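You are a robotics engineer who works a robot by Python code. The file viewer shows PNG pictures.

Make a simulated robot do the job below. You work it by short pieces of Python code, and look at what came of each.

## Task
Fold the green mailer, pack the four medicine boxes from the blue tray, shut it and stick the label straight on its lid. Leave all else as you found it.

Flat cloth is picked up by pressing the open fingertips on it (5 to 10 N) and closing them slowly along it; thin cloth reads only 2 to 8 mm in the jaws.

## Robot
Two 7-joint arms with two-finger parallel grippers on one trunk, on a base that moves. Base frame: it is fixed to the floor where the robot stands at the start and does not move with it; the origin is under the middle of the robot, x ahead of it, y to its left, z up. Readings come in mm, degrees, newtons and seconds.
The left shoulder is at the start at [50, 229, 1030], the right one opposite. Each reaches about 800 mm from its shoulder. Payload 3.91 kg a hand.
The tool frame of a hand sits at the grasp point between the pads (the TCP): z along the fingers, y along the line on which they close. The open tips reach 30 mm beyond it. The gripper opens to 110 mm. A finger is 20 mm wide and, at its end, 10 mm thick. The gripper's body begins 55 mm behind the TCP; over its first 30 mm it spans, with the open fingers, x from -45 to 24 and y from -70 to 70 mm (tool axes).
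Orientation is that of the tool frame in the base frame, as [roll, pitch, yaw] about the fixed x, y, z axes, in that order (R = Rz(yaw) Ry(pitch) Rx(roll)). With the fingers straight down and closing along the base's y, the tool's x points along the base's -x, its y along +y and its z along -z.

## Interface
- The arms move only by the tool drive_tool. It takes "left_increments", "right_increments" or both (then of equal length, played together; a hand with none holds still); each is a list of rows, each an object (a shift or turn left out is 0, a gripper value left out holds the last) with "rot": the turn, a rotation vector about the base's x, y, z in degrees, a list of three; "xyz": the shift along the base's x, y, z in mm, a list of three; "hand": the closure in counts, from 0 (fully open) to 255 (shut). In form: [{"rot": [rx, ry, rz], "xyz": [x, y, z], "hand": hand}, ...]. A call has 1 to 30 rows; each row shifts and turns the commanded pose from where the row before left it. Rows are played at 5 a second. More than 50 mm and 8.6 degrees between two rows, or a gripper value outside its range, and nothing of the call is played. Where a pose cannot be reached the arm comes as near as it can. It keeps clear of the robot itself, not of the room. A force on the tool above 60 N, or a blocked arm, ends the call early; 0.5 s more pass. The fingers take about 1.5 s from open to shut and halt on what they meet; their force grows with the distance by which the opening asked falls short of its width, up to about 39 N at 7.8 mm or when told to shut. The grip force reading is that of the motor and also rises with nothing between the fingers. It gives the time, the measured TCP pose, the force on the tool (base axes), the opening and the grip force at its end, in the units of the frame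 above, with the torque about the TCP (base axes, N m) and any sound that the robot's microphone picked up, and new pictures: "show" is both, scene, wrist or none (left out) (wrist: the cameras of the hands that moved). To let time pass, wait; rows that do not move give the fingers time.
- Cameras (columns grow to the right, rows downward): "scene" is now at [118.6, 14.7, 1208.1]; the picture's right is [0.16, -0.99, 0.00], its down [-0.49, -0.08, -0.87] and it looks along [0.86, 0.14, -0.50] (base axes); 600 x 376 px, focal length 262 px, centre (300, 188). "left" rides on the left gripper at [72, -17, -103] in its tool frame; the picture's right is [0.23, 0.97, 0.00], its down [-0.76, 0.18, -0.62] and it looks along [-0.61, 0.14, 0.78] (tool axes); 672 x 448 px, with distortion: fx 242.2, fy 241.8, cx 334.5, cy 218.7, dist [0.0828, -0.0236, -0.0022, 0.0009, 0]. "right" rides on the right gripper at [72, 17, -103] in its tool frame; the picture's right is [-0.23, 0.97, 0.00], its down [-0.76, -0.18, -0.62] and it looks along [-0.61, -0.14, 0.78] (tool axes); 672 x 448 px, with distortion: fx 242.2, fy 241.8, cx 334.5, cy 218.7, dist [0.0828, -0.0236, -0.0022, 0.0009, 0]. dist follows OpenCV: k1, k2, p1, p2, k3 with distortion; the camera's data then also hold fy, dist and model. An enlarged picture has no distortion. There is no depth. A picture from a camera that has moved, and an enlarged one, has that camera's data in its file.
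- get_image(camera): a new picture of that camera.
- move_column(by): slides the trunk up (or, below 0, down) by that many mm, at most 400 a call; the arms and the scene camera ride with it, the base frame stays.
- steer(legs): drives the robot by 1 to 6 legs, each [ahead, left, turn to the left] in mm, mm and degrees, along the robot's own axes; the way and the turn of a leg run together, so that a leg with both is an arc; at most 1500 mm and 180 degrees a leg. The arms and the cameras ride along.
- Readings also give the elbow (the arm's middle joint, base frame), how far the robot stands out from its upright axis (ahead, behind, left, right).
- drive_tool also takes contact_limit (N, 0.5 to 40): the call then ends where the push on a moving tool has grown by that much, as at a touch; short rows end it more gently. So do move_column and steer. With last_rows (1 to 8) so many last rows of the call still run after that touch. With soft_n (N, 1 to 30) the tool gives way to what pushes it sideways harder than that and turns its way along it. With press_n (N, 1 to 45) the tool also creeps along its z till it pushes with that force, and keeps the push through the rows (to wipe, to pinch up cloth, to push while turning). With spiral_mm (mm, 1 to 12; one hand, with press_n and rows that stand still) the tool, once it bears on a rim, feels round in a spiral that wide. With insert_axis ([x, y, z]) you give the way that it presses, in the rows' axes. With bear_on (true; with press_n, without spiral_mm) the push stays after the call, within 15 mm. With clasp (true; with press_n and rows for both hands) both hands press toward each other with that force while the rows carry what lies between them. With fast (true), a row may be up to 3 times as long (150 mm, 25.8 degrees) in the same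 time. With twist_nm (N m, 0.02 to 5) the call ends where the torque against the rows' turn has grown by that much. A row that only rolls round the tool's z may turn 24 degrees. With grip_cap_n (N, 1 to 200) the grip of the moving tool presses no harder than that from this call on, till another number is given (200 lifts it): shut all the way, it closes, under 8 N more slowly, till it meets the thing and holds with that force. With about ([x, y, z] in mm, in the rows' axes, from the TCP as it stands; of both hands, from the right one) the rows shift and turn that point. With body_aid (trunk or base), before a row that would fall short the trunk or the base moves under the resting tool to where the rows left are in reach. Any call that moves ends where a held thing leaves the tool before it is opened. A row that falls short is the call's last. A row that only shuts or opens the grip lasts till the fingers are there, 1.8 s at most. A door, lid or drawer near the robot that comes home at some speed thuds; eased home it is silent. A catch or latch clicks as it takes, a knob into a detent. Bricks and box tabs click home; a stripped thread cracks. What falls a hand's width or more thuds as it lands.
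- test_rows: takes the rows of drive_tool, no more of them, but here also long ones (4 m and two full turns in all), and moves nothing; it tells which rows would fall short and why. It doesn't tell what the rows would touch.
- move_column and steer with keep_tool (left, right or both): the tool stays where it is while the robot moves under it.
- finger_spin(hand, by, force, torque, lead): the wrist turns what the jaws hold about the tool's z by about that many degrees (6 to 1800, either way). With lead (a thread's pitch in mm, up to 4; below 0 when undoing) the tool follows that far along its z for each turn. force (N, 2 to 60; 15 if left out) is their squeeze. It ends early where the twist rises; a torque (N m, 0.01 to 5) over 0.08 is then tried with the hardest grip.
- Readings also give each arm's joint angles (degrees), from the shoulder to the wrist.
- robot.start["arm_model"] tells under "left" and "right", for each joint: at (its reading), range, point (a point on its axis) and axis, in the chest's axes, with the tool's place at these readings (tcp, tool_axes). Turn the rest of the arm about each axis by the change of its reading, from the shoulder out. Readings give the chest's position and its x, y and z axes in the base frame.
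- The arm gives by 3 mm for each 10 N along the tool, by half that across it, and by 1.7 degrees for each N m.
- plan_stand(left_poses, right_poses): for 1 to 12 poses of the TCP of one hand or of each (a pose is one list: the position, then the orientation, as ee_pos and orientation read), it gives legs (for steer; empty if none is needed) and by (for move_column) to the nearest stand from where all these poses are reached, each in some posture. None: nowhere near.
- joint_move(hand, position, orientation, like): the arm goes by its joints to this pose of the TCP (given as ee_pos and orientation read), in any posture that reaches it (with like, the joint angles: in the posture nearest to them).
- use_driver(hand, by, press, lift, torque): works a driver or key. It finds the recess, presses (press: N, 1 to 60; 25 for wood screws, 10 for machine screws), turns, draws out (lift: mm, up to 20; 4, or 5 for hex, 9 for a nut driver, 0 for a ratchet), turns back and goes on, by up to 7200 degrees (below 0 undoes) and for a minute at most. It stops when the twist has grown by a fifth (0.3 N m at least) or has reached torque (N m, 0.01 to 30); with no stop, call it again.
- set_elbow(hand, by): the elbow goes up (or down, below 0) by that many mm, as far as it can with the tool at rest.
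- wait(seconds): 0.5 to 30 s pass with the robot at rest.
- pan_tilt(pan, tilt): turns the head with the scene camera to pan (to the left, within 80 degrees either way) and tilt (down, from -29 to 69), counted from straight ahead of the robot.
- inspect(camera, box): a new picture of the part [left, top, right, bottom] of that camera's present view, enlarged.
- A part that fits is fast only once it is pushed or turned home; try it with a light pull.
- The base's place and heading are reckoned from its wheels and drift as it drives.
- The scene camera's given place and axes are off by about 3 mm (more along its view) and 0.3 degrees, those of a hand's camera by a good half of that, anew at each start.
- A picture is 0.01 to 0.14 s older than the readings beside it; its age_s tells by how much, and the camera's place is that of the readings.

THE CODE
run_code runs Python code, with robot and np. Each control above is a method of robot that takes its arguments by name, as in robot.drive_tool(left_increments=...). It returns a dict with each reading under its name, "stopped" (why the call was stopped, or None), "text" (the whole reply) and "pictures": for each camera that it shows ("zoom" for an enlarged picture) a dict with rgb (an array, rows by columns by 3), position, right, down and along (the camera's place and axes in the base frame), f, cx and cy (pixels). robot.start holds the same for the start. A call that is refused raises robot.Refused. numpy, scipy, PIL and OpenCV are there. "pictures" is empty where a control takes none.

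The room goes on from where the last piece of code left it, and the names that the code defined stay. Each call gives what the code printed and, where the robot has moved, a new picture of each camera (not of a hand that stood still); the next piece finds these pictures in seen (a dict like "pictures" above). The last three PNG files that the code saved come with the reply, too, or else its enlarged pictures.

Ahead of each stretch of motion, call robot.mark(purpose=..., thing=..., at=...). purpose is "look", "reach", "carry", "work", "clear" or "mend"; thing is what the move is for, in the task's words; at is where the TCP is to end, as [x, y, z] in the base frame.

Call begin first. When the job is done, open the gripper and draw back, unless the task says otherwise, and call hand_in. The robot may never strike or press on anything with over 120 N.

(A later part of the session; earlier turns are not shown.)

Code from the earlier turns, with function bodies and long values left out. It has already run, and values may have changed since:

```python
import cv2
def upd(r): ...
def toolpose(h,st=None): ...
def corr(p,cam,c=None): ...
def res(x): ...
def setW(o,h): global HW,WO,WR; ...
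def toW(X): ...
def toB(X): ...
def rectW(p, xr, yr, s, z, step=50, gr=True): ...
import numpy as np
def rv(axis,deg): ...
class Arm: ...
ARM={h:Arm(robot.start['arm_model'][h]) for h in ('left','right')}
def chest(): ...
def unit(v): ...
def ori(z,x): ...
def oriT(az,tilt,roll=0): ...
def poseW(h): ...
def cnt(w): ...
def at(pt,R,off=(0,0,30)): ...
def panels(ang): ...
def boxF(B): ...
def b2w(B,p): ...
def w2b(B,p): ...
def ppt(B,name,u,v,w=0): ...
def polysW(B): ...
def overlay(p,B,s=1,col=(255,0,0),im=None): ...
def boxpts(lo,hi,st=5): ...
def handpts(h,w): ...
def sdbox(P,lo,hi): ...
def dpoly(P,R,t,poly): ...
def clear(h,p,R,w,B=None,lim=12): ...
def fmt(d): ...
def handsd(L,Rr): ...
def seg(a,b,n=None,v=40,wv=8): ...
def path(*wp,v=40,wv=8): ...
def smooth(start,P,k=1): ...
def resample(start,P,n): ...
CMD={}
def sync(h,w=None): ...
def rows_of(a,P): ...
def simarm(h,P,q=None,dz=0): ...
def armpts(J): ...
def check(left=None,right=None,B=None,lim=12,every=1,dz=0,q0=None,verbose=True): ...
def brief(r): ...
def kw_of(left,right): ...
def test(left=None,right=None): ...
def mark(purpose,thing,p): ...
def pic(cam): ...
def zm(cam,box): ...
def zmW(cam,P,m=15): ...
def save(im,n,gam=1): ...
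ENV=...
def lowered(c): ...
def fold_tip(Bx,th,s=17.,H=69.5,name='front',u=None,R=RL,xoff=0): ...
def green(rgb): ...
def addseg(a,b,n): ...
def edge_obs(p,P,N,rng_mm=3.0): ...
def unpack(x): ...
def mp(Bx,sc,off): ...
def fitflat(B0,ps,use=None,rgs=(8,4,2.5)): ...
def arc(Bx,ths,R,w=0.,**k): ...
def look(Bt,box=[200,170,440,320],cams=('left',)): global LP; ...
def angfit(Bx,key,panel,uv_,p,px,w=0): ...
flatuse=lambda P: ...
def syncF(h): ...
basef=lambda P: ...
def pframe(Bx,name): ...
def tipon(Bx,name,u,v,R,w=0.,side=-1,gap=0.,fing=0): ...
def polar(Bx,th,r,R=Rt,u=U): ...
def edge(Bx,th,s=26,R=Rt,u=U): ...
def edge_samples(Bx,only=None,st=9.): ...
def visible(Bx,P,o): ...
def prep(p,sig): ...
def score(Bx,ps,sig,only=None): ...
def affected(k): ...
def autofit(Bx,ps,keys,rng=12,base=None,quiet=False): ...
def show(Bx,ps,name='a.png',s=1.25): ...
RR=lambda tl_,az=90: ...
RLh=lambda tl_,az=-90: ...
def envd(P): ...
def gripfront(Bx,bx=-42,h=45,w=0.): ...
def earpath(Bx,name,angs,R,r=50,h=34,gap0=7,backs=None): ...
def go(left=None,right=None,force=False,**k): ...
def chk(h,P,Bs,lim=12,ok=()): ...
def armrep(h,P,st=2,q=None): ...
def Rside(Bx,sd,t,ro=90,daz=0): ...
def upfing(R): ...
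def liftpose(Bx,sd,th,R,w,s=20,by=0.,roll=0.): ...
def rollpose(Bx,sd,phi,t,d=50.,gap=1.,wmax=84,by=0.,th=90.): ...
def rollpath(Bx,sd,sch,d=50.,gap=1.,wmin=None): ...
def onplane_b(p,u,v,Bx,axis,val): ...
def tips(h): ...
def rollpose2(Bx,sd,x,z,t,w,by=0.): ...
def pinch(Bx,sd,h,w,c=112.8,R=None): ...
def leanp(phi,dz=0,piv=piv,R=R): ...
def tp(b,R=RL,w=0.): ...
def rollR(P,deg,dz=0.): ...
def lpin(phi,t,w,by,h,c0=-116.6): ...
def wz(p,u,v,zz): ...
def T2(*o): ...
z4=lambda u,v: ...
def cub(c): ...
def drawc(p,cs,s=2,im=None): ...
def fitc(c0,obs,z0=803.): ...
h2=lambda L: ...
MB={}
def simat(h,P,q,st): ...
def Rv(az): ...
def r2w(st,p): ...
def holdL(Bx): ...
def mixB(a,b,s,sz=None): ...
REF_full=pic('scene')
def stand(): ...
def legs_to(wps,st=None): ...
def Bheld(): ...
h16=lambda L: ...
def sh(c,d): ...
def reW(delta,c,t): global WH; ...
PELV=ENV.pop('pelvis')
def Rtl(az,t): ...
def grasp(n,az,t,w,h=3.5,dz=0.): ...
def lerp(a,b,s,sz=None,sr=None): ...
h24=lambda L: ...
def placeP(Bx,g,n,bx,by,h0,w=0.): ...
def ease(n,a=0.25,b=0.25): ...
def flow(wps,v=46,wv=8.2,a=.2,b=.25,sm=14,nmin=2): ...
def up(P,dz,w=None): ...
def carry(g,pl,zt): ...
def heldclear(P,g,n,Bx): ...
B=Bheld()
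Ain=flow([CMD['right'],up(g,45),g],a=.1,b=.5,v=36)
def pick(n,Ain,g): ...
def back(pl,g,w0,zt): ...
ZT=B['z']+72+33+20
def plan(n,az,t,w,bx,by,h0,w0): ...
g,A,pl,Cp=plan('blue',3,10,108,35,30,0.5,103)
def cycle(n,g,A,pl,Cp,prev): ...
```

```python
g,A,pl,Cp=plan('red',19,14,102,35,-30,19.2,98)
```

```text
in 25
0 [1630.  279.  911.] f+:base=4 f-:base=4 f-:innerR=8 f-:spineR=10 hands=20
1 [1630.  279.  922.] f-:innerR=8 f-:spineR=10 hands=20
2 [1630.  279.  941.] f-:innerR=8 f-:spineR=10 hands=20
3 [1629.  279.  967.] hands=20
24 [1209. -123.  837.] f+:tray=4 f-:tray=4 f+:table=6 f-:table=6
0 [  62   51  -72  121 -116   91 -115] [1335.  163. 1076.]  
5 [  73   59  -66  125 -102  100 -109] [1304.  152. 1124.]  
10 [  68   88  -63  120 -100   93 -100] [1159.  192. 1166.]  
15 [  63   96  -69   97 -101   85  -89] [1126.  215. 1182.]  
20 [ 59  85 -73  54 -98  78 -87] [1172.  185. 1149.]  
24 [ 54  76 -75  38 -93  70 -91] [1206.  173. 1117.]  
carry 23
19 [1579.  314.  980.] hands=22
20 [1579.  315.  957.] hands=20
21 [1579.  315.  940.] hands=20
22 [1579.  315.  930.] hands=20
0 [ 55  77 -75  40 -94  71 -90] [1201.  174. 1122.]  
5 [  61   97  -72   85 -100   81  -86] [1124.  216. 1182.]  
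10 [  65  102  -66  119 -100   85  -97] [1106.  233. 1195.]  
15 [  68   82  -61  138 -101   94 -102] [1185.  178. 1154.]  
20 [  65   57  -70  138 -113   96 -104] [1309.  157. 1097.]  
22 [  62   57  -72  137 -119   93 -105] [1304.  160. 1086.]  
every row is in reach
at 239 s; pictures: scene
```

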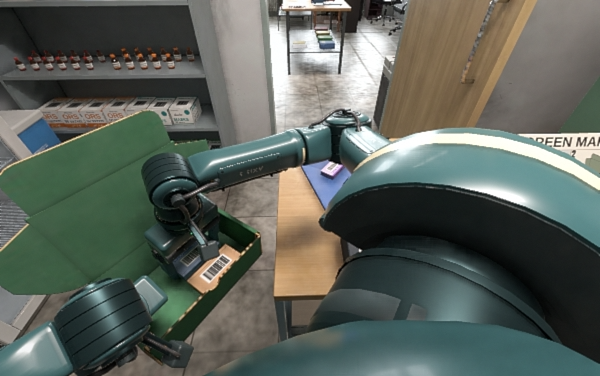

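```python
cycle('red',g,A,pl,Cp,'blue')
```

```text
t 246.8 
  left [1697.7  410.5  911.8] err [-1.5  0.1 -0.2] 0.2deg F [ 0.4 -0.  -1.3] w 8.8 g 38.9 q [  74    8  -96  112 -139   97  -76] el [1839  672 1084]
  right [1209.9 -123.7  836.6] err [ 1.2 -0.4 -0.4] 0.1deg F [-0.8  0.4  0.1] w 83.9 g 10.2 q [ 48  74 -65  37 -98  71 -92] el [1209  172 1109]
  > stops so far: 2
grip ok
t 251.9 
  left [1697.7  410.6  911.7] err [-1.4  0.2 -0.3] 0.3deg F [ 0.7 -0.3 -2.1] w 8.8 g 39.0 q [  74    8  -96  112 -139   97  -76] el [1837  674 1084]
  right [1581.5  314.4  930.1] err [ 2.4 -0.4 -0.2] 0.2deg F [-0.7 -0.8  0.6] w 83.9 g 10.8 q [  58   56  -69  137 -120   94 -106] el [1305  162 1076]
  > stops so far: 2
at 252 s; pictures: scene, right, b.png
```

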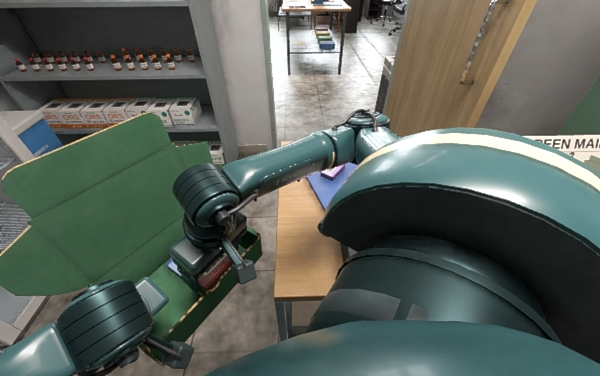

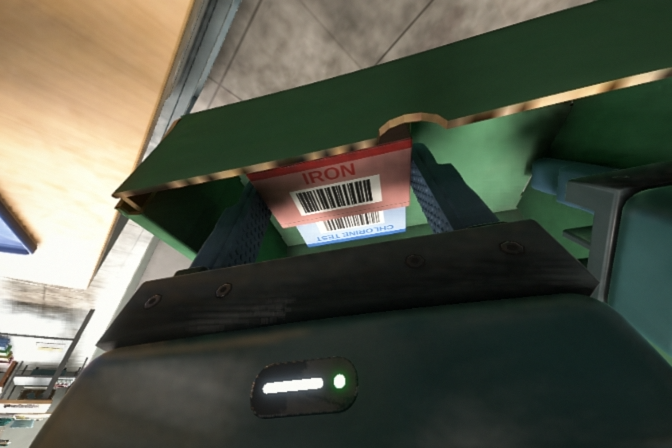

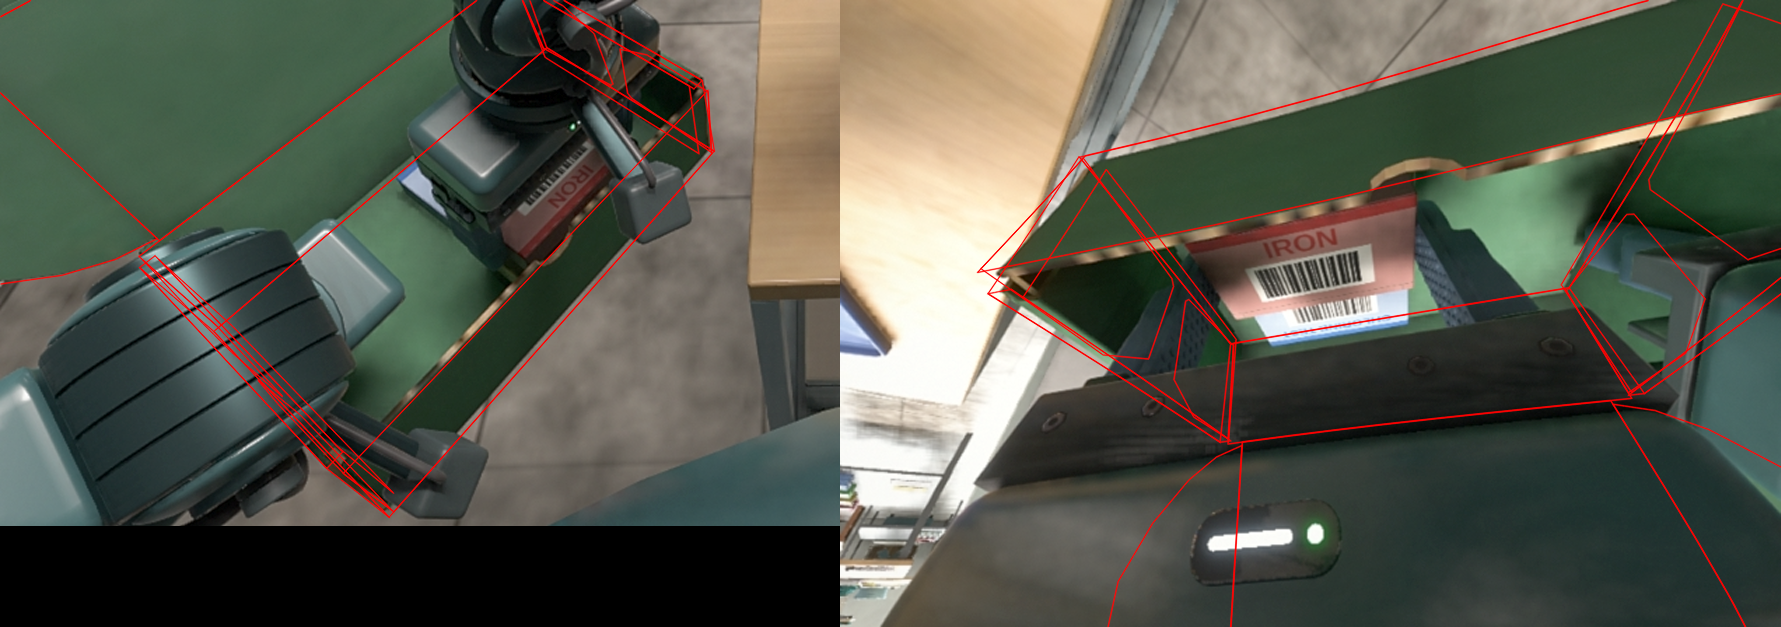

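```python
def azof(R): return np.degrees(np.arctan2(R[1,0],R[0,0]))
def setR(P,az,t): return (P[0],Rtl(az,t),P[2])
g=grasp('purple',-38,8,100);cur=CMD['right'];a0=azof(cur[1]);a1=azof(g[1]);print(a0,a1)
wp=back(cur,g,94,ZT);wp[3]=setR(wp[3],a0+(a1-a0)*.4,11);wp[4]=setR(wp[4],a0+(a1-a0)*.92,8)
A=[up(cur,0,94)]+flow(wp,b=.2,a=.15)
pl=placeP(B,g,'purple',35,30,17.8)
wp=carry(g,pl,ZT+2);wp[2]=setR(wp[2],a1+(a0-a1)*.1,8);wp[3]=setR(wp[3],a1+(a0-a1)*.65,8)
Cp=flow(wp,a=.15,b=.2)
print('in',len(A));chk('right',A,B,lim=10);q=armrep('right',A,5)
print('carry',len(Cp));chk('right',[(p,R,80) for p,R,w in Cp],B,lim=10);heldclear(Cp,g,'purple',B);armrep('right',Cp,5,q);test(right=A[:30])
```

```text
144.5119777770845 -37.900000000000006
in 30
0 [1579.  315.  930.] hands=20
1 [1579.  315.  942.] hands=20
2 [1579.  315.  962.] hands=20
3 [1578.  313.  991.] hands=25
29 [1314.  -86.  837.] f+:tray=5 f-:tray=5 f+:table=6 f-:table=6
0 [  58   56  -69  137 -120   95 -105] [1304.  162. 1078.]  
5 [  69   63  -64  138 -105  101  -95] [1280.  153. 1124.]  
10 [  68   79  -63  130 -101   99  -76] [1200.  170. 1151.]  
15 [  65   87  -64  115 -100   97  -57] [1163.  187. 1166.]  
20 [ 62  88 -66  94 -97  93 -37] [1161.  189. 1165.]  
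25 [ 60  80 -68  62 -94  89 -23] [1194.  173. 1142.]  
29 [ 55  71 -69  45 -92  80 -26] [1228.  166. 1111.]  
carry 29
19 [1537.  171. 1007.] body:dustR=1
20 [1555.  192. 1006.] body:dustR=3
21 [1573.  213. 1005.] body:lid=6
22 [1591.  233. 1005.] body:lid=10
25 [1630.  278.  979.] hands=23
26 [1630.  278.  955.] hands=20
27 [1630.  278.  939.] hands=20
28 [1630.  278.  928.] hands=20
0 [ 56  72 -69  47 -92  82 -25] [1224.  166. 1116.]  
5 [ 63  83 -67  77 -96  92 -32] [1179.  179. 1154.]  
10 [ 65  85 -66  98 -99  95 -54] [1171.  183. 1161.]  
15 [ 69  82 -64 112 -99  98 -77] [1188.  175. 1158.]  
20 [ 73  68 -66 122 -99 100 -96] [1257.  154. 1140.]  
25 [  73   51  -72  121 -104   97 -113] [1347.  153. 1118.]  
28 [  67   51  -75  120 -111   92 -114] [1342.  157. 1096.]  
every row is in reach
at 252 s; pictures: scene
```

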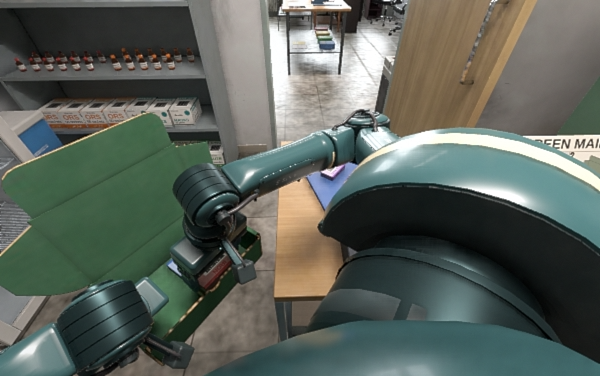

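```python
wp=carry(g,pl,ZT+2);wp[2]=setR(wp[2],a1+(a0-a1)*.14,8)
wp[3]=setR((wp[3][0]-boxF(B)[0][:,1]*34,None,0.),a1+(a0-a1)*.8,8)
Cp=flow(wp,a=.15,b=.2)
print('carry',len(Cp));chk('right',[(p,R,80) for p,R,w in Cp],B,lim=14);heldclear(Cp,g,'purple',B);armrep('right',Cp,5,q)
```

```text
carry 30
26 [1630.  278.  977.] hands=22
27 [1630.  278.  954.] hands=20
28 [1630.  278.  938.] hands=20
29 [1630.  278.  928.] hands=20
0 [ 56  72 -69  47 -92  82 -25] [1224.  166. 1115.]  
5 [ 62  83 -67  73 -96  91 -35] [1182.  178. 1152.]  
10 [ 63  88 -67  95 -98  91 -58] [1157.  191. 1167.]  
15 [ 65  91 -65 111 -98  91 -83] [1148.  196. 1174.]  
20 [  68   88  -62  123  -95   92 -110] [1157.  190. 1171.]  
25 [  74   52  -68  122 -101  100 -113] [1340.  151. 1123.]  
29 [  65   50  -72  120 -112   93 -115] [1341.  159. 1089.]
at 252 s; pictures: none, as the robot has not moved
```

```python
cycle('purple',g,A,pl,Cp,'red')
```

```text
t 260.7 
  left [1697.8  410.5  911.6] err [-1.3  0.1 -0.4] 0.3deg F [ 0.1  0.9 -2.8] w 8.8 g 39.0 q [  74    8  -95  112 -139   98  -76] el [1836  672 1082]
  right [1314.7  -87.8  834.6] err [ 0.9 -2.2 -2. ] 0.0deg F [ 0.3 -1.1  0.8] w 78.5 g 10.9 q [ 52  70 -63  44 -95  82 -26] el [1229  169 1102]
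  > stops so far: 2
grip ok
t 267.2 
  left [1697.8  410.5  911.6] err [-1.3  0.1 -0.4] 0.3deg F [ 0.7 -0.2 -2.7] w 8.8 g 38.9 q [  74    8  -95  112 -139   98  -76] el [1839  673 1081]
  right [1631.5  275.7  926.5] err [ 1.2 -2.6 -2. ] 0.5deg F [ 0.1 -0.   0. ] w 78.4 g 10.8 q [  64   50  -69  120 -112   95 -116] el [1341  163 1078]
  > stops so far: 2
at 267 s; pictures: scene, right, b.png
```

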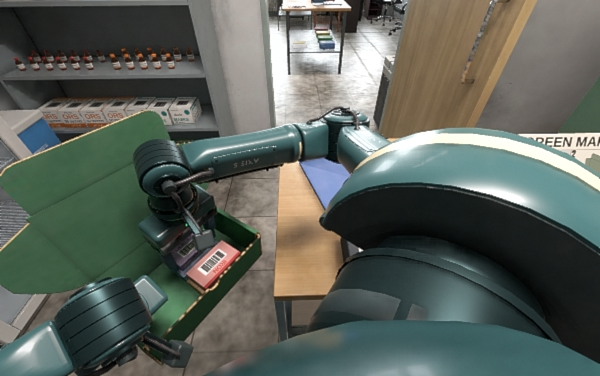

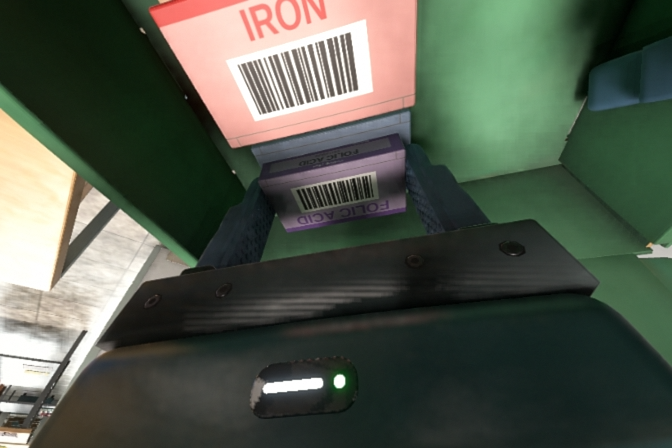

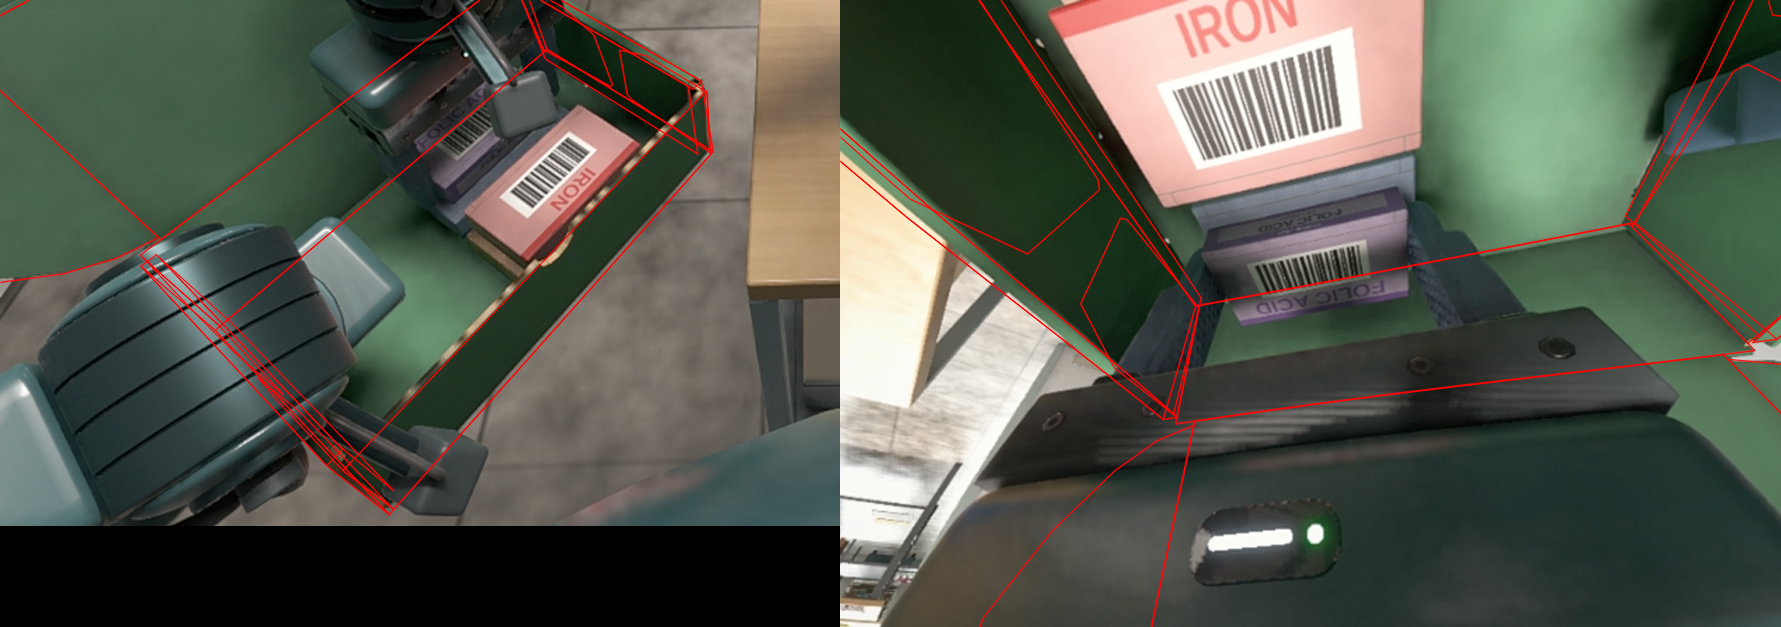

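```python
def flapP(Bx,sd,beta=10,lag=0,w=4.6,u=98,v=42,back=0.):
    q=1 if sd=='R' else -1;Rp,t=pframe(Bx,'dust'+sd);uh=-q*Rp[:,0];vh=Rp[:,1];n=Rp[:,2];l=np.radians(lag);vh=vh*np.cos(l)+n*np.sin(l);b=np.radians(beta)
    R=ori(-(np.cos(b)*uh+np.sin(b)*vh),-np.cos(b)*vh+np.sin(b)*uh)
    return (at(ppt(Bx,'dust'+sd,-q*u,v,-1.25),R,(0,0,30+back)),R,w)
def stB(Bx,al,ph,bk=None,**k):
    bk=Bx['back'] if bk is None else bk
    return dict(Bx,dustL=al,dustR=al,back=bk,lid=ph+90-bk,**k)
Bn=dict(B,x=448.,y=-90.,z=802.5,yaw=270.,back=85.,tuck=0.)
seq=[(0,-2,85,10,0),(45,-2,85,10,6),(95,-2,85,10,7),(95,20,90,7,7),(95,50,90,2,7)]
for st in ((0,0,-2.6,1170),(0,0,-2.6,1250),(-10,10,-6,1250)):
    print(st)
    for h,sd,q0 in (('right','R',[67,62,-56,100,-93,100,-30]),('left','L',[75,20,-80,100,-100,95,0])):
        P=[flapP(stB(Bn,al,ph,bk),sd,be,lag) for al,ph,bk,be,lag in seq]
        for (al,ph,bk,be,lag),p_,o in zip(seq,P,simat(h,P,q0,st)):
            c={k:v for k,v in clear(h,*p_,stB(Bn,al,ph,bk),22).items() if not(k[0]=='f' and 'dust' in k)};c.update({'arm:'+k:v-55 for k,v in envd(armpts(o[3])).items() if v<100})
            print(' ',h[0],al,ph,o[0].round().astype(int),round(o[1]),'el',o[3][3].round(),'wr',o[3][5].round(),fmt(c))
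print([round(handsd(flapP(stB(Bn,al,ph,bk),'L',be,lag),flapP(stB(Bn,al,ph,bk),'R',be,lag))) for al,ph,bk,be,lag in seq])
```

```text
(0, 0, -2.6, 1170)
  r 0 -2 [ 75  37 -62  77 -97 101 -55] 0 el [ 285. -413. 1114.] wr [ 541. -274. 1188.] cam:tuck=21
  r 45 -2 [  71   42  -60   95 -103   99    6] 0 el [ 263. -436. 1102.] wr [ 481. -248. 1190.] 
  r 95 -2 [  74   37  -65  100 -108  104   66] 0 el [ 284. -412. 1108.] wr [ 461. -183. 1190.] body:tuck=20
  r 95 20 [  62   46  -63  126 -128   96   78] 0 el [ 234. -452. 1072.] wr [ 350. -186. 1147.] body:tuck=15
  r 95 50 [ 111   33 -147  140 -164   75  144] 9 el [ 286. -403. 1248.] wr [ 248. -188. 1042.] body:tuck=8 f+:spineR=19 f+:innerR=20 f+:sideR=21
  l 0 -2 [ 81  24 -73  78 -93  94 -34] 0 el [ 354.  322. 1132.] wr [ 541.   94. 1188.] body:card=10 cam:tuck=21
  l 45 -2 [  80   26  -74   93 -101   94   28] 0 el [ 350.  331. 1128.] wr [ 481.   68. 1190.] 
  l 95 -2 [  83   17  -77   90 -105  101   85] 0 el [ 364.  283. 1136.] wr [ 461.    3. 1190.] body:tuck=20
  l 95 20 [  80   21  -84  114 -125   99  104] 0 el [ 357.  305. 1120.] wr [ 350.    6. 1147.] body:tuck=15
  l 95 50 [  79   16 -109  126 -158  103  128] 0 el [ 360.  280. 1107.] wr [ 247.   10. 1040.] body:tuck=8 f-:spineL=19 f-:innerL=20 f-:sideL=21
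(0, 0, -2.6, 1250)
  r 0 -2 [  67   36  -62   75 -102   94  -58] 0 el [ 275. -410. 1155.] wr [ 541. -274. 1188.] cam:tuck=21
  r 45 -2 [  61   41  -59   94 -110   92    3] 0 el [ 249. -432. 1140.] wr [ 481. -248. 1190.] 
  r 95 -2 [  60   35  -61   99 -120  100   63] 0 el [ 267. -404. 1127.] wr [ 461. -183. 1190.] body:tuck=20
  r 95 20 [  47   45  -62  122 -142   90   74] 0 el [ 206. -445. 1098.] wr [ 350. -186. 1147.] body:tuck=15
  r 95 50 [  97   27 -147  130 -164   78  151] 15 el [ 315. -374. 1267.] wr [ 253. -173. 1053.] body:tuck=8 f+:spineR=19 f+:innerR=20 f+:sideR=21
  l 0 -2 [ 74  24 -76  77 -98  87 -37] 0 el [ 346.  322. 1174.] wr [ 541.   94. 1188.] body:card=10 cam:tuck=21
  l 45 -2 [  72   26  -76   92 -109   88   26] 0 el [ 340.  332. 1165.] wr [ 481.   68. 1190.] 
  l 95 -2 [  71   16  -76   89 -117   97   83] 0 el [ 351.  281. 1156.] wr [ 461.    3. 1190.] body:tuck=20
  l 95 20 [  66   21  -85  111 -139   96  101] 0 el [ 337.  306. 1133.] wr [ 350.    6. 1147.] body:tuck=15
  l 95 50 [  80    9 -125  116 -161   94  141] 0 el [ 363.  246. 1184.] wr [ 247.   10. 1040.] body:tuck=8 f-:spineL=19 f-:innerL=20 f-:sideL=21
(-10, 10, -6, 1250)
  r 0 -2 [  69   29  -64   67 -103   94  -63] 0 el [ 264. -387. 1160.] wr [ 541. -274. 1188.] cam:tuck=21
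  r 45 -2 [  63   36  -61   87 -111   93   -1] 0 el [ 235. -414. 1140.] wr [ 481. -248. 1190.] 
  r 95 -2 [  62   30  -61   93 -122  100   58] 0 el [ 249. -387. 1127.] wr [ 461. -183. 1190.] body:tuck=20
  r 95 20 [  49   41  -62  117 -142   89   70] 0 el [ 186. -431. 1094.] wr [ 350. -186. 1147.] body:tuck=15 arm:chandle=39
  r 95 50 [  98   25 -147  126 -164   72  149] 19 el [ 286. -375. 1273.] wr [ 251. -176. 1050.] body:tuck=8 f+:spineR=19 f+:innerR=20 f+:sideR=21
  l 0 -2 [ 74  27 -76  77 -98  86 -36] 0 el [ 350.  326. 1175.] wr [ 541.   94. 1188.] body:card=10 cam:tuck=21
  l 45 -2 [  72   29  -76   92 -109   88   28] 0 el [ 345.  335. 1166.] wr [ 481.   68. 1190.] 
  l 95 -2 [  71   19  -75   89 -116   97   84] 0 el [ 356.  283. 1157.] wr [ 461.    3. 1190.] body:tuck=20
  l 95 20 [  66   23  -85  111 -139   96  102] 0 el [ 343.  306. 1135.] wr [ 350.    6. 1147.] body:tuck=15
  l 95 50 [  79   12 -124  116 -161   95  141] 0 el [ 366.  248. 1180.] wr [ 247.   10. 1040.] body:tuck=8 f-:spineL=19 f-:innerL=20 f-:sideL=21
[125, 158, 48, 51, 56]
at 267 s; pictures: none, as the robot has not moved
```

```python
Bn=dict(B,x=442.,y=-100.,z=802.5,yaw=270.,back=85.,tuck=0.)
seq=[(0,-2,85,10,0),(45,-2,85,10,6),(95,-2,85,10,7),(95,18,90,6,7),(95,35,90,3,7),(95,49,90,1,7)]
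def marg(h,q): a=ARM[h];return np.minimum(q-a.rng[:,0],a.rng[:,1]-q)
for st in ((0,0,-2.6,1100),(-40,40,-8,1170),(-40,40,-8,1100),(-70,60,-10,1170),(-70,60,-10,1120),(-70,60,-14,1120),(-100,70,-12,1120)):
    s=str(st)
    for h,sd,q0 in (('right','R',[67,62,-56,100,-93,100,-30]),('left','L',[75,20,-80,100,-100,95,0])):
        P=[flapP(stB(Bn,al,ph,bk),sd,be,lag) for al,ph,bk,be,lag in seq];O=simat(h,P,q0,st)
        s+='\n   %s first %s last %s err %.0f minmarg %s handle %.0f'%(h[0],O[0][0].round().astype(int),O[-1][0].round().astype(int),max(o[1] for o in O),np.min([marg(h,o[0]) for o in O],0).round().astype(int),min(min(envd(armpts(o[3]))[k] for k in('chandle','cab','card')) for o in O)-55)
    print(s)
print(fmt(clear('left',*flapP(stB(Bn,0,-2,85),'L'),None,40)))
```

```text
(0, 0, -2.6, 1100)
   r first [ 85  38 -64  76 -90 107 -54] last [  63   59  -77  144 -155   88   93] err 14 minmarg [83 61 70  0  9  8 79] handle 36
   l first [ 89  22 -71  77 -88 100 -32] last [  93   14 -104  129 -140  103  130] err 0 minmarg [76 37 43 15 24 12 42] handle 72
(-40, 40, -8, 1170)
   r first [  81   25  -64   52 -100  101  -72] last [  48   55  -71  130 -164   70   82] err 0 minmarg [89 48 76 14  0 13 90] handle -18
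   l first [ 82  21 -73  69 -95  94 -35] last [  79   15 -104  117 -153  101  125] err 0 minmarg [87 36 43 27 11 14 47] handle 73
(-40, 40, -8, 1100)
   r first [ 90  24 -67  49 -95 106 -72] last [  56   56  -65  134 -151   78   78] err 0 minmarg [80 47 79 10 13  9 94] handle -11
   l first [ 90  20 -72  67 -90  99 -34] last [  91   15 -101  121 -140  102  126] err 0 minmarg [76 36 46 23 24 13 46] handle 73
(-70, 60, -10, 1170)
   r first [  87   11  -65   23 -103   98  -88] last [  46   52  -65  122 -160   66   73] err 0 minmarg [83 34 82 21  4 14 84] handle -42
   l first [ 84  17 -73  59 -95  93 -39] last [  78   15 -102  111 -153   98  121] err 0 minmarg [86 34 45 33 11 16 51] handle 73
(-70, 60, -10, 1120)
   r first [  93    8  -67   17 -102  102  -90] last [  53   52  -63  125 -152   71   71] err 0 minmarg [77 31 80 15 12 12 82] handle -35
   l first [ 89  16 -72  57 -93  97 -39] last [  85   15 -100  114 -146  100  121] err 0 minmarg [79 33 47 30 18 14 51] handle 73
(-70, 60, -14, 1120)
   r first [ 95  -1 -71   6 -99  98 -96] last [ 88 -23 -89   2 -66  99 -52] err 222 minmarg [65  0 58  0 36 16 76] handle 76
   l first [ 88  24 -72  64 -92  98 -36] last [  86   20 -100  117 -145  102  124] err 0 minmarg [79 40 47 27 19 13 48] handle 73
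(-100, 70, -12, 1120)
   r first [  94    4  -70   12 -100   96  -93] last [  63   49  -71  117 -148   66   71] err 21 minmarg [76 27 76 10 16 17 79] handle -44
   l first [ 90  13 -73  45 -94  97 -45] last [  84   17  -97  109 -147   97  117] err 0 minmarg [79 32 50 35 17 15 55] handle 73
body:card=16
at 267 s; pictures: none, as the robot has not moved
```

```python
seq=[(0,-2,85,8,0),(45,-2,85,8,6),(95,-2,85,6,7),(95,18,90,-2,7),(95,35,90,-7,7),(95,47,90,-9,7)]
for bxy in ((442,-100),(445,-80)):
  Bn=dict(B,x=bxy[0],y=bxy[1],z=802.5,yaw=270.,back=85.,tuck=0.)
  for st in ((0,0,-2.6,1170),(0,0,-2.6,1130),(0,10,-6,1170),(-15,20,-4,1150)):
    s=str(bxy)+str(st)
    for h,sd,q0 in (('right','R',[67,62,-56,100,-93,100,-30]),('left','L',[75,20,-80,100,-100,95,0])):
        P=[flapP(stB(Bn,al,ph,bk),sd,be,lag,v=47,u=97) for al,ph,bk,be,lag in seq];O=simat(h,P,q0,st)
        s+='\n   %s last %s err %.0f minmarg %s env %.0f'%(h[0],O[-1][0].round().astype(int),max(o[1] for o in O),np.min([marg(h,o[0]) for o in O],0).round().astype(int),min(min(envd(armpts(o[3]))[k] for k in('chandle','cab','card')) for o in O)-55)
    print(s)
  print(fmt(clear('left',*flapP(stB(Bn,0,-2,85),'L',8,v=47,u=97),None,40)))
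for al,ph,bk,be,lag in seq: b=stB(Bn,al,ph,bk);print(al,ph,fmt({k:v for k,v in clear('right',*flapP(b,'R',be,lag,v=47,u=97),b,25).items() if 'dust' not in k or k[0]!='f'}))
```

```text
(442, -100)(0, 0, -2.6, 1170)
   r last [  48   57  -67  138 -151   83   84] err 0 minmarg [94 61 80  6 13 11 88] env 34
   l last [  76   20  -97  124 -145   98  117] err 0 minmarg [87 38 50 20 19 14 55] env 74
(442, -100)(0, 0, -2.6, 1130)
   r last [  56   58  -67  140 -142   86   84] err 0 minmarg [87 61 78  4 22  9 88] env 36
   l last [  84   19  -96  126 -136   98  119] err 0 minmarg [80 38 51 18 28 13 53] env 74
(442, -100)(0, 10, -6, 1170)
   r last [  48   54  -67  135 -149   81   80] err 0 minmarg [93 57 80  9 15 11 92] env 22
   l last [  76   21  -97  125 -144   99  120] err 0 minmarg [87 41 50 19 20 14 52] env 74
(442, -100)(-15, 20, -4, 1150)
   r last [  50   58  -64  135 -144   81   79] err 0 minmarg [90 58 80  9 20 10 93] env 19
   l last [  80   18  -95  121 -140   98  117] err 0 minmarg [84 36 52 23 24 14 55] env 74
body:card=14
(445, -80)(0, 0, -2.6, 1170)
   r last [  50   52  -70  137 -152   86   85] err 0 minmarg [94 58 77  7 12 10 87] env 41
   l last [  74   24  -95  126 -146   97  115] err 0 minmarg [87 41 52 18 18 14 57] env 72
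(445, -80)(0, 0, -2.6, 1130)
   r last [  59   53  -70  139 -143   89   87] err 0 minmarg [87 58 77  5 21  9 85] env 44
   l last [  82   24  -95  128 -137   98  117] err 0 minmarg [81 41 52 16 27 13 55] env 72
(445, -80)(0, 10, -6, 1170)
   r last [  50   50  -69  134 -151   84   82] err 0 minmarg [93 54 78 10 13 10 90] env 31
   l last [  75   25  -96  128 -146   99  118] err 0 minmarg [87 45 51 16 18 14 54] env 72
(445, -80)(-15, 20, -4, 1150)
   r last [  52   54  -65  135 -146   84   80] err 0 minmarg [90 56 80  9 18 10 92] env 29
   l last [  78   22  -94  123 -141   97  115] err 0 minmarg [84 39 53 21 23 14 57] env 72
body:card=4
0 -2 cam:tuck=17
45 -2 cam:tuck=23
95 -2 body:tuck=19 cam:tuck=22
95 18 body:tuck=6 cam:tuck=23
95 35 body:tuck=-1 f-:tuck=24
95 47 body:tuck=-1 f-:tuck=21 f+:spineR=22 f+:innerR=23 f+:sideR=24
at 267 s; pictures: none, as the robot has not moved
```

```python
cur=CMD['right'];byv=boxF(B)[0][:,1]
e=(cur[0]+[0,0,82]-byv*12,cur[1],60.)
P=[up(cur,0,90.),up(cur,14,90.),up(cur,42,90.),lerp(up(cur,0,90.),e,0.85),e];P[3]=(P[3][0],P[3][1],80.)
chk('right',P,B,lim=10)
mark('clear','purple medicine box',e)
r=go(right=P)
pr=pic('right');ps=pic('scene')
mark('look','aisle and table',e)
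r=upd(robot.pan_tilt(pan=-12,tilt=42))
save(zmW('scene',b2w(B,[[-115,-75,0],[115,75,0],[115,-75,70],[-115,75,70]]),m=4)['rgb'],'a.png')
```

```text
0 [1630.  278.  928.] hands=20
1 [1630.  278.  942.] hands=20
2 [1630.  278.  970.] hands=21
t 268.9 
  left [1700.1  410.1  910.7] err [ 1.  -0.3 -1.3] 0.4deg F [-0.9  0.1 -3.5] w 8.8 g 39.4 q [  74    8  -95  112 -139   98  -76] el [1836  672 1081]
  right [1620.6  283.5 1010. ] err [ 0.  -1.8 -0.5] 0.6deg F [ 0.5 -0.1 -0.4] w 77.8 g 0.0 q [  73   50  -65  123 -100  104 -112] el [1349  151 1117]
  > stops so far: 2
at 271 s; pictures: scene, right, a.png
```

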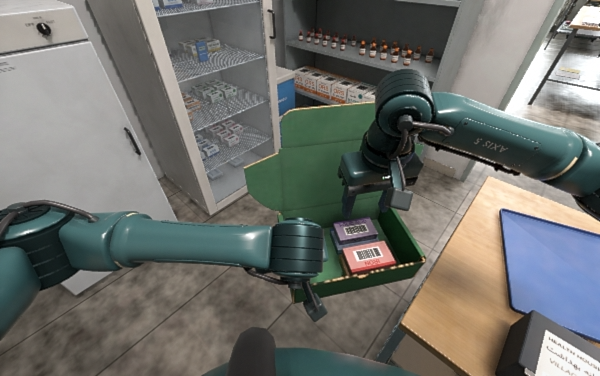

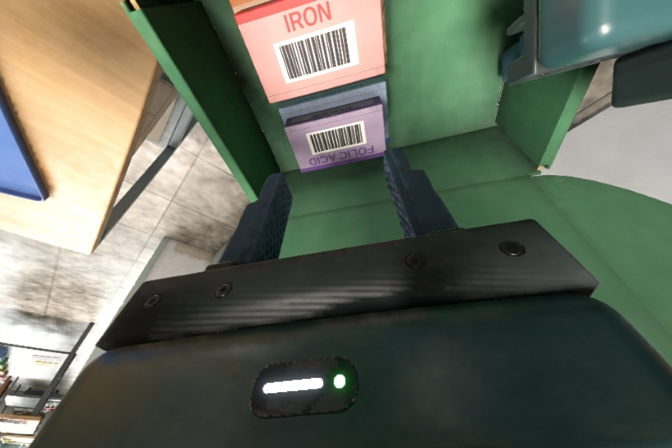

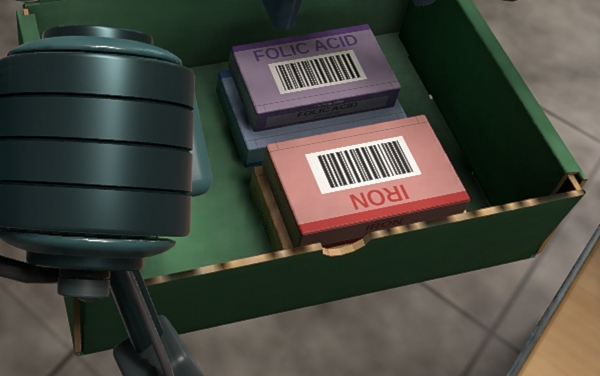

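```python
LAB_a=zm('scene',[480,300,600,376]);save(LAB_a['rgb'],'a.png')
print(np.round(stand(),1))
L=legs_to([(1050,780,-2.6),(330,715,-2.6),(0,640,-2.6)]);print(L)
mark('carry','packed green mailer',np.array([400.,10,911]))
r=upd(robot.steer(legs=L));sync('left');sync('right');brief(r);print(np.round(stand(),1))
```

```text
[1409.7  673.6  -36.  1169.1]
[[-380.0, -18.7, 33.4], [-716.3, -97.6, 0.0], [-326.3, -89.9, 0.0]]
t 279.2 
  left [386.8 568.9 912.4] err [0. 0. 0.] 0.0deg F [-0.6 -0.3 -3.1] w 8.8 g 39.1 q [  74    8  -95  112 -139   98  -76] el [ 366  866 1080]
  right [ 389.5  420.8 1009.5] err [0. 0. 0.] 0.0deg F [ 0.3 -0.4 -0.4] w 59.6 g 0.1 q [  73   50  -65  123 -100  104 -112] el [ 229  166 1116]
  > stops so far: 2
[   2.   635.1   -3.5 1170.4]
at 279 s; pictures: scene, right, left, a.png
```

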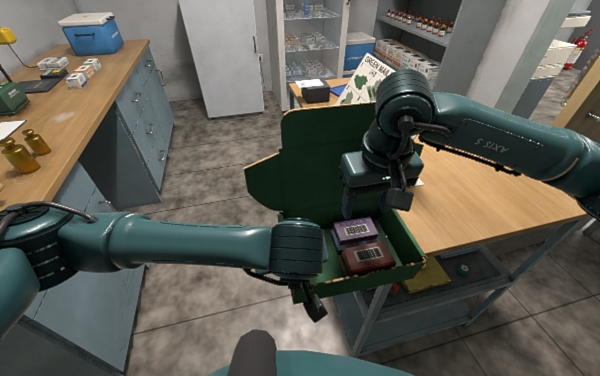

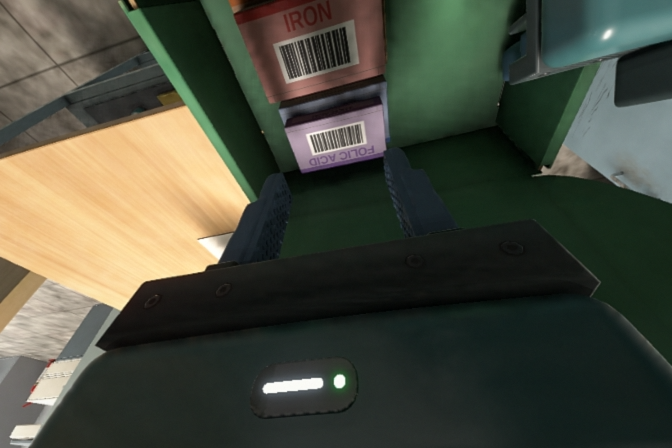

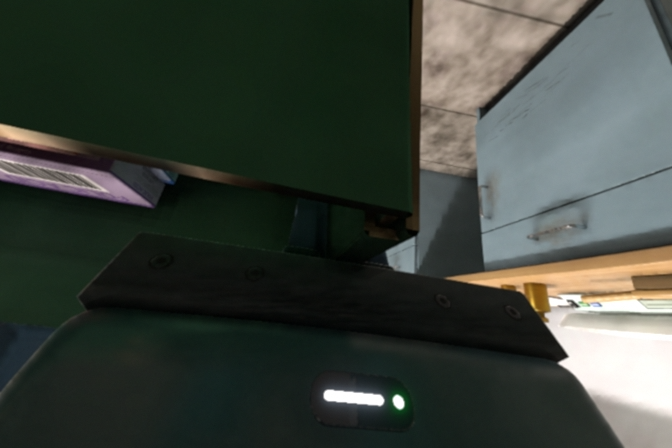

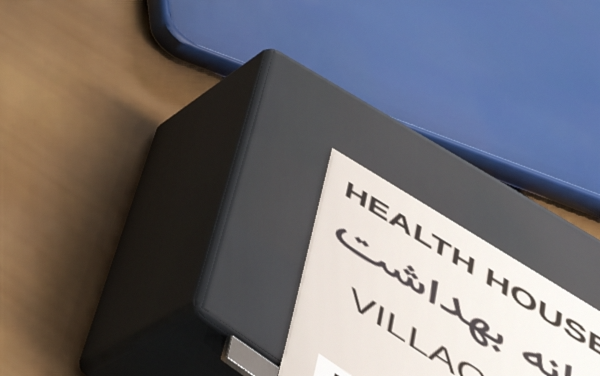

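```python
LAB_a_W=(toW(LAB_a['position']),)  # taken in the present W
ps=pic('scene');pr=pic('right')
z1=zm('scene',[410,180,600,300]);save(cv2.resize(z1['rgb'],None,fx=2,fy=2,interpolation=cv2.INTER_CUBIC),'a.png')
save(np.hstack([rectW(ps,(300,700),(-350,400),1.2,800,step=50)]),'b.png')
save(np.hstack([rectW(REF_full,(300,700),(-350,400),1.2,800,step=50)]),'c.png')
print(wz(pr,0,158,800),wz(pr,180,105,800),wz(pr,197,239,801))
```

```text
[373.5 -30.1 800. ] [376.5 240.5 800. ] [590.7  94.8 801. ]
at 279 s; pictures: a.png, b.png, c.png
```

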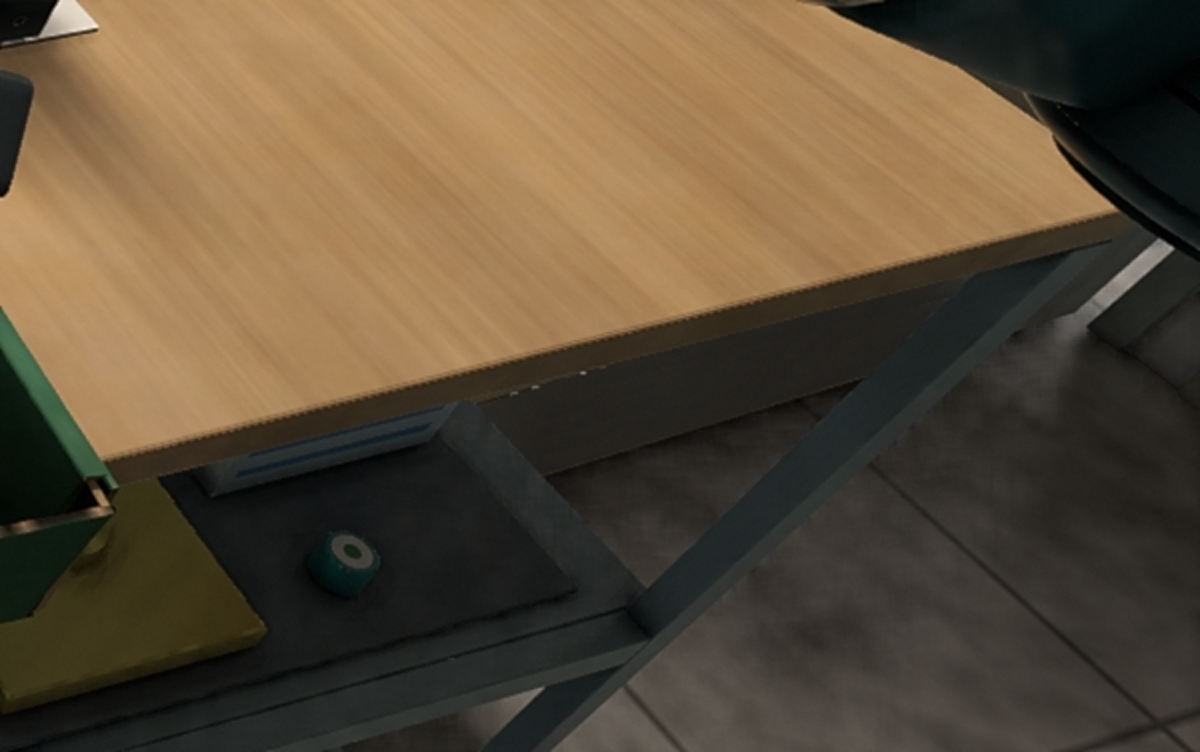

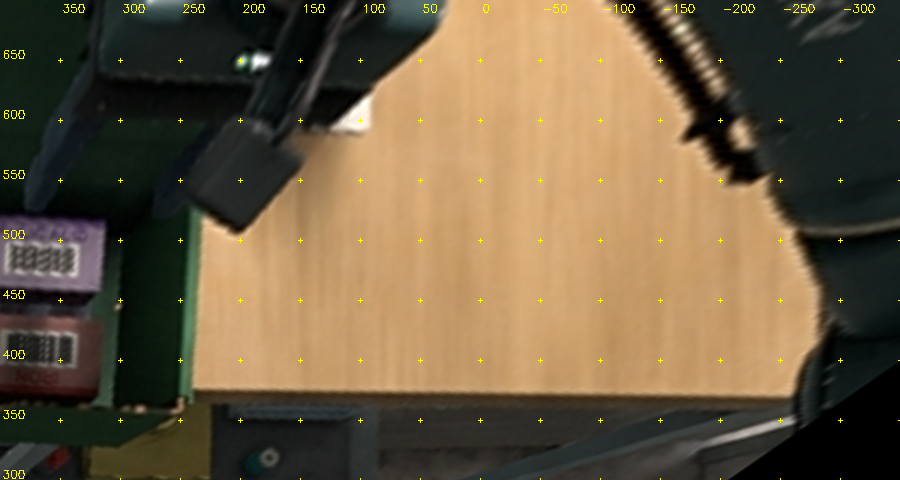

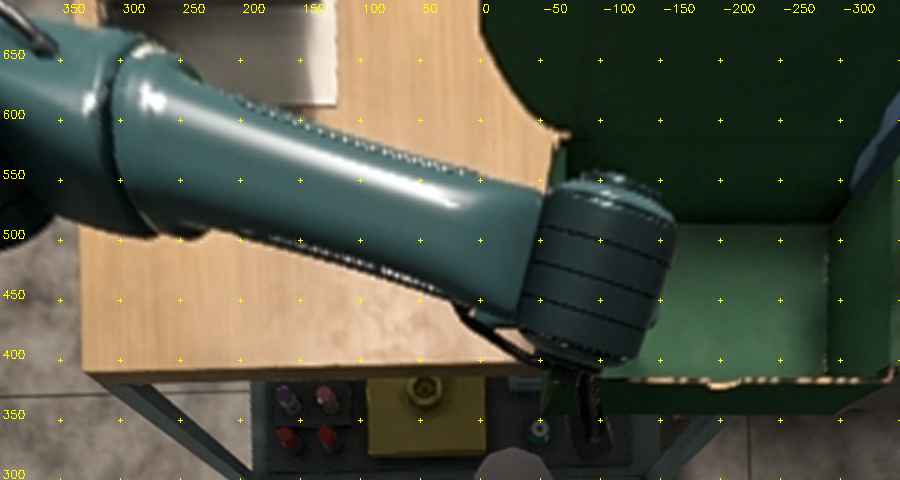

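```python
LAB_corner=wz(LAB_a,332,149,872);print(LAB_corner)
reW(-0.6,(580,105),(11,-11.5));print(np.round(stand(),1))
L=legs_to([(2,8,-2.6)]);print(L)
mark('carry','packed green mailer',np.array([388.,-55,911]))
r=upd(robot.steer(legs=L));sync('left');sync('right');brief(r);print(np.round(stand(),1))
ps=pic('scene');save(rectW(ps,(300,1100),(-350,400),1.2,800,step=50),'b.png')
```

```text
[1303.5  210.   872. ]
W [ 452.3 -469.3] 46.0
[ -14.7  640.4   -2.9 1170.4]
[[46.8, -630.9, 0.28]]
t 285.1 
  left [375.6 -66.3 911.7] err [0. 0. 0.] 0.0deg F [-0.2 -0.3 -2.8] w 8.8 g 39.0 q [  74    8  -95  112 -139   98  -76] el [ 356  229 1081]
  right [ 377.8 -215.3 1009.5] err [0. 0. 0.] 0.0deg F [-0.6 -0.8 -0.5] w 59.6 g 0.1 q [  73   50  -65  123 -100  104 -112] el [ 216 -469 1117]
  > stops so far: 2
[  -8.5    2.2   -3.7 1169.2]
at 285 s; pictures: scene, right, left, b.png
```

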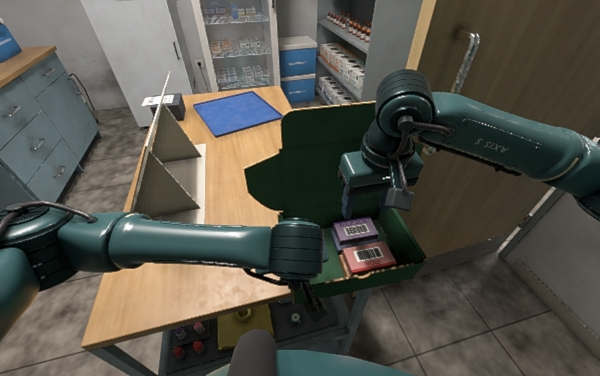

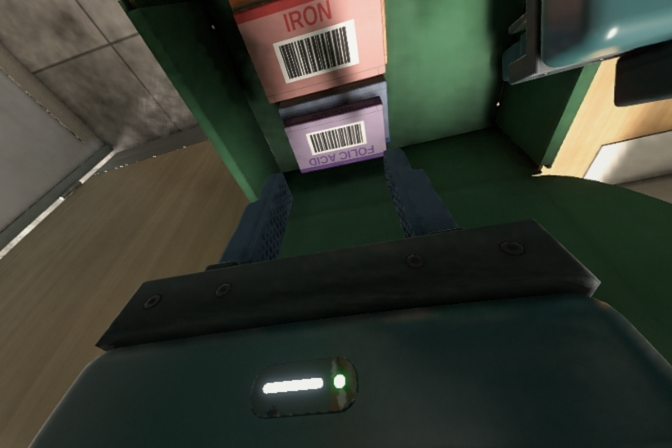

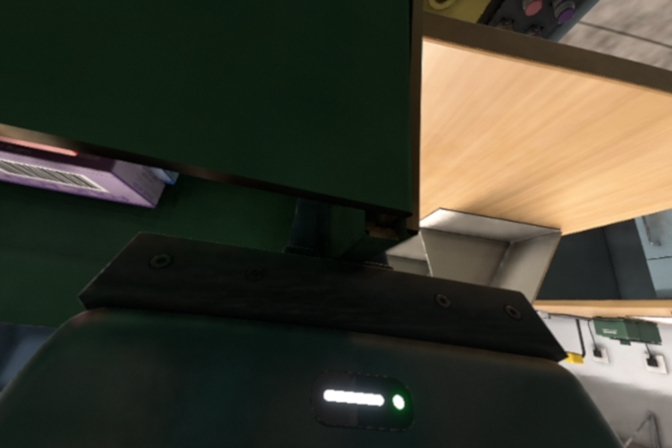

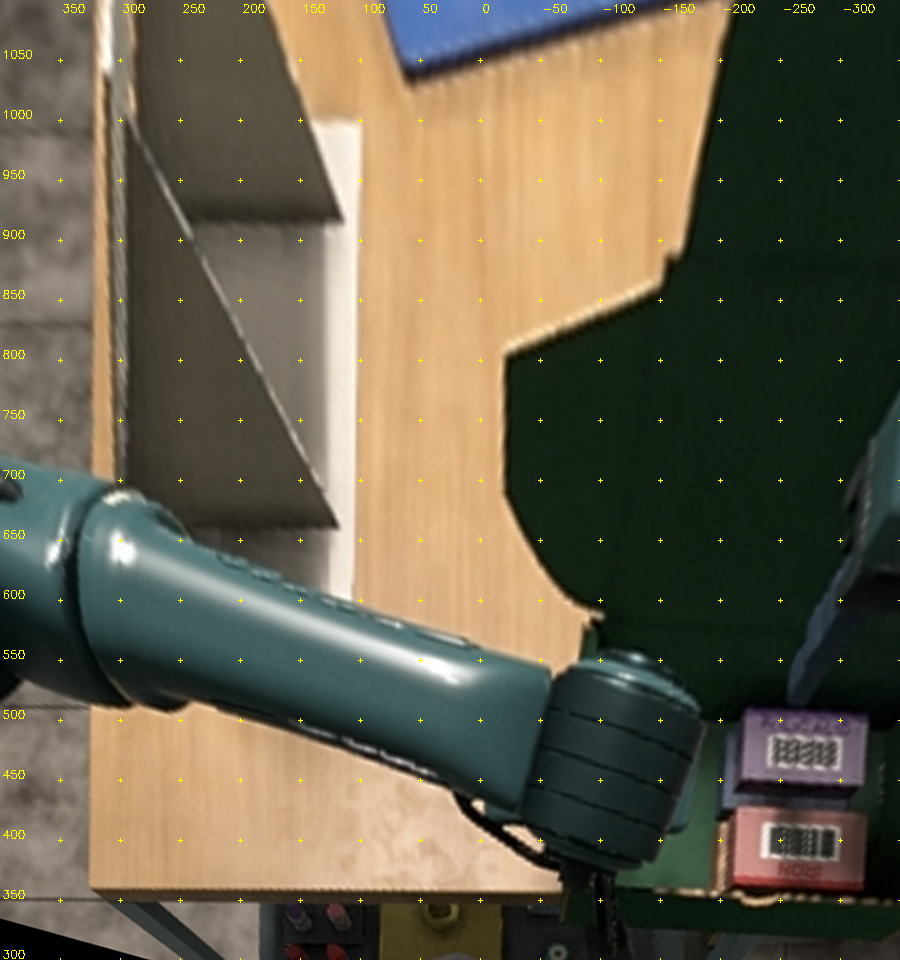

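```python
ENV['pelvis']=PELV
B=Bheld();print({k:round(B[k],1) for k in('x','y','z','yaw','back','lid')})
Bn=dict(B,x=438.,y=-100.,z=802.5,yaw=270.,dustL=0.,dustR=0.)
ss=ease(9,.25,.4)
Bs=[mixB(B,Bn,min(1,s*1.12),sz=s**1.8) for s in ss]
Lp=[holdL(b) for b in Bs]
rp=flapP(Bn,'R',8,w=30,v=47,u=97,back=42)
cur=CMD['right'];mid=lerp(cur,rp,0.5,sz=0.9);mid=(mid[0]+[-22,-14,8],mid[1],mid[2])
Rp=flow([cur,mid,rp],a=.1,b=.2);print(len(Rp))
Bs2=Bs+[Bs[-1]]*(len(Rp)-len(Bs));Lp2=Lp+[Lp[-1]]*(len(Rp)-len(Lp))
chk('right',Rp,Bs2,lim=16);armrep('right',Rp,3);print([round(handsd(a,b)) for a,b in zip(Lp2,Rp)]);test(left=Lp2,right=Rp)
```

```text
{'x': np.float64(364.9), 'y': np.float64(-177.5), 'z': np.float64(875.7), 'yaw': np.float64(266.8), 'back': 84.6, 'lid': 3.7}
13
2 [ 400. -231. 1025.] body:tuck=14 body:lid=15
3 [ 409. -238. 1032.] body:tuck=12
4 [ 419. -244. 1038.] body:tuck=11
0 [  74   50  -65  122  -99  103 -110] [ 218. -469. 1120.]  
3 [ 80  50 -68 112 -94 104 -94] [ 223. -469. 1141.]  
6 [ 85  48 -71 101 -90 103 -79] [ 232. -462. 1156.]  
9 [ 87  43 -74  85 -88 101 -65] [ 255. -440. 1161.]  
12 [ 88  38 -75  74 -87 100 -57] [ 270. -422. 1166.]  
[41, 60, 73, 88, 107, 130, 152, 171, 186, 203, 213, 215, 216]
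every row is in reach
at 285 s; pictures: scene
```

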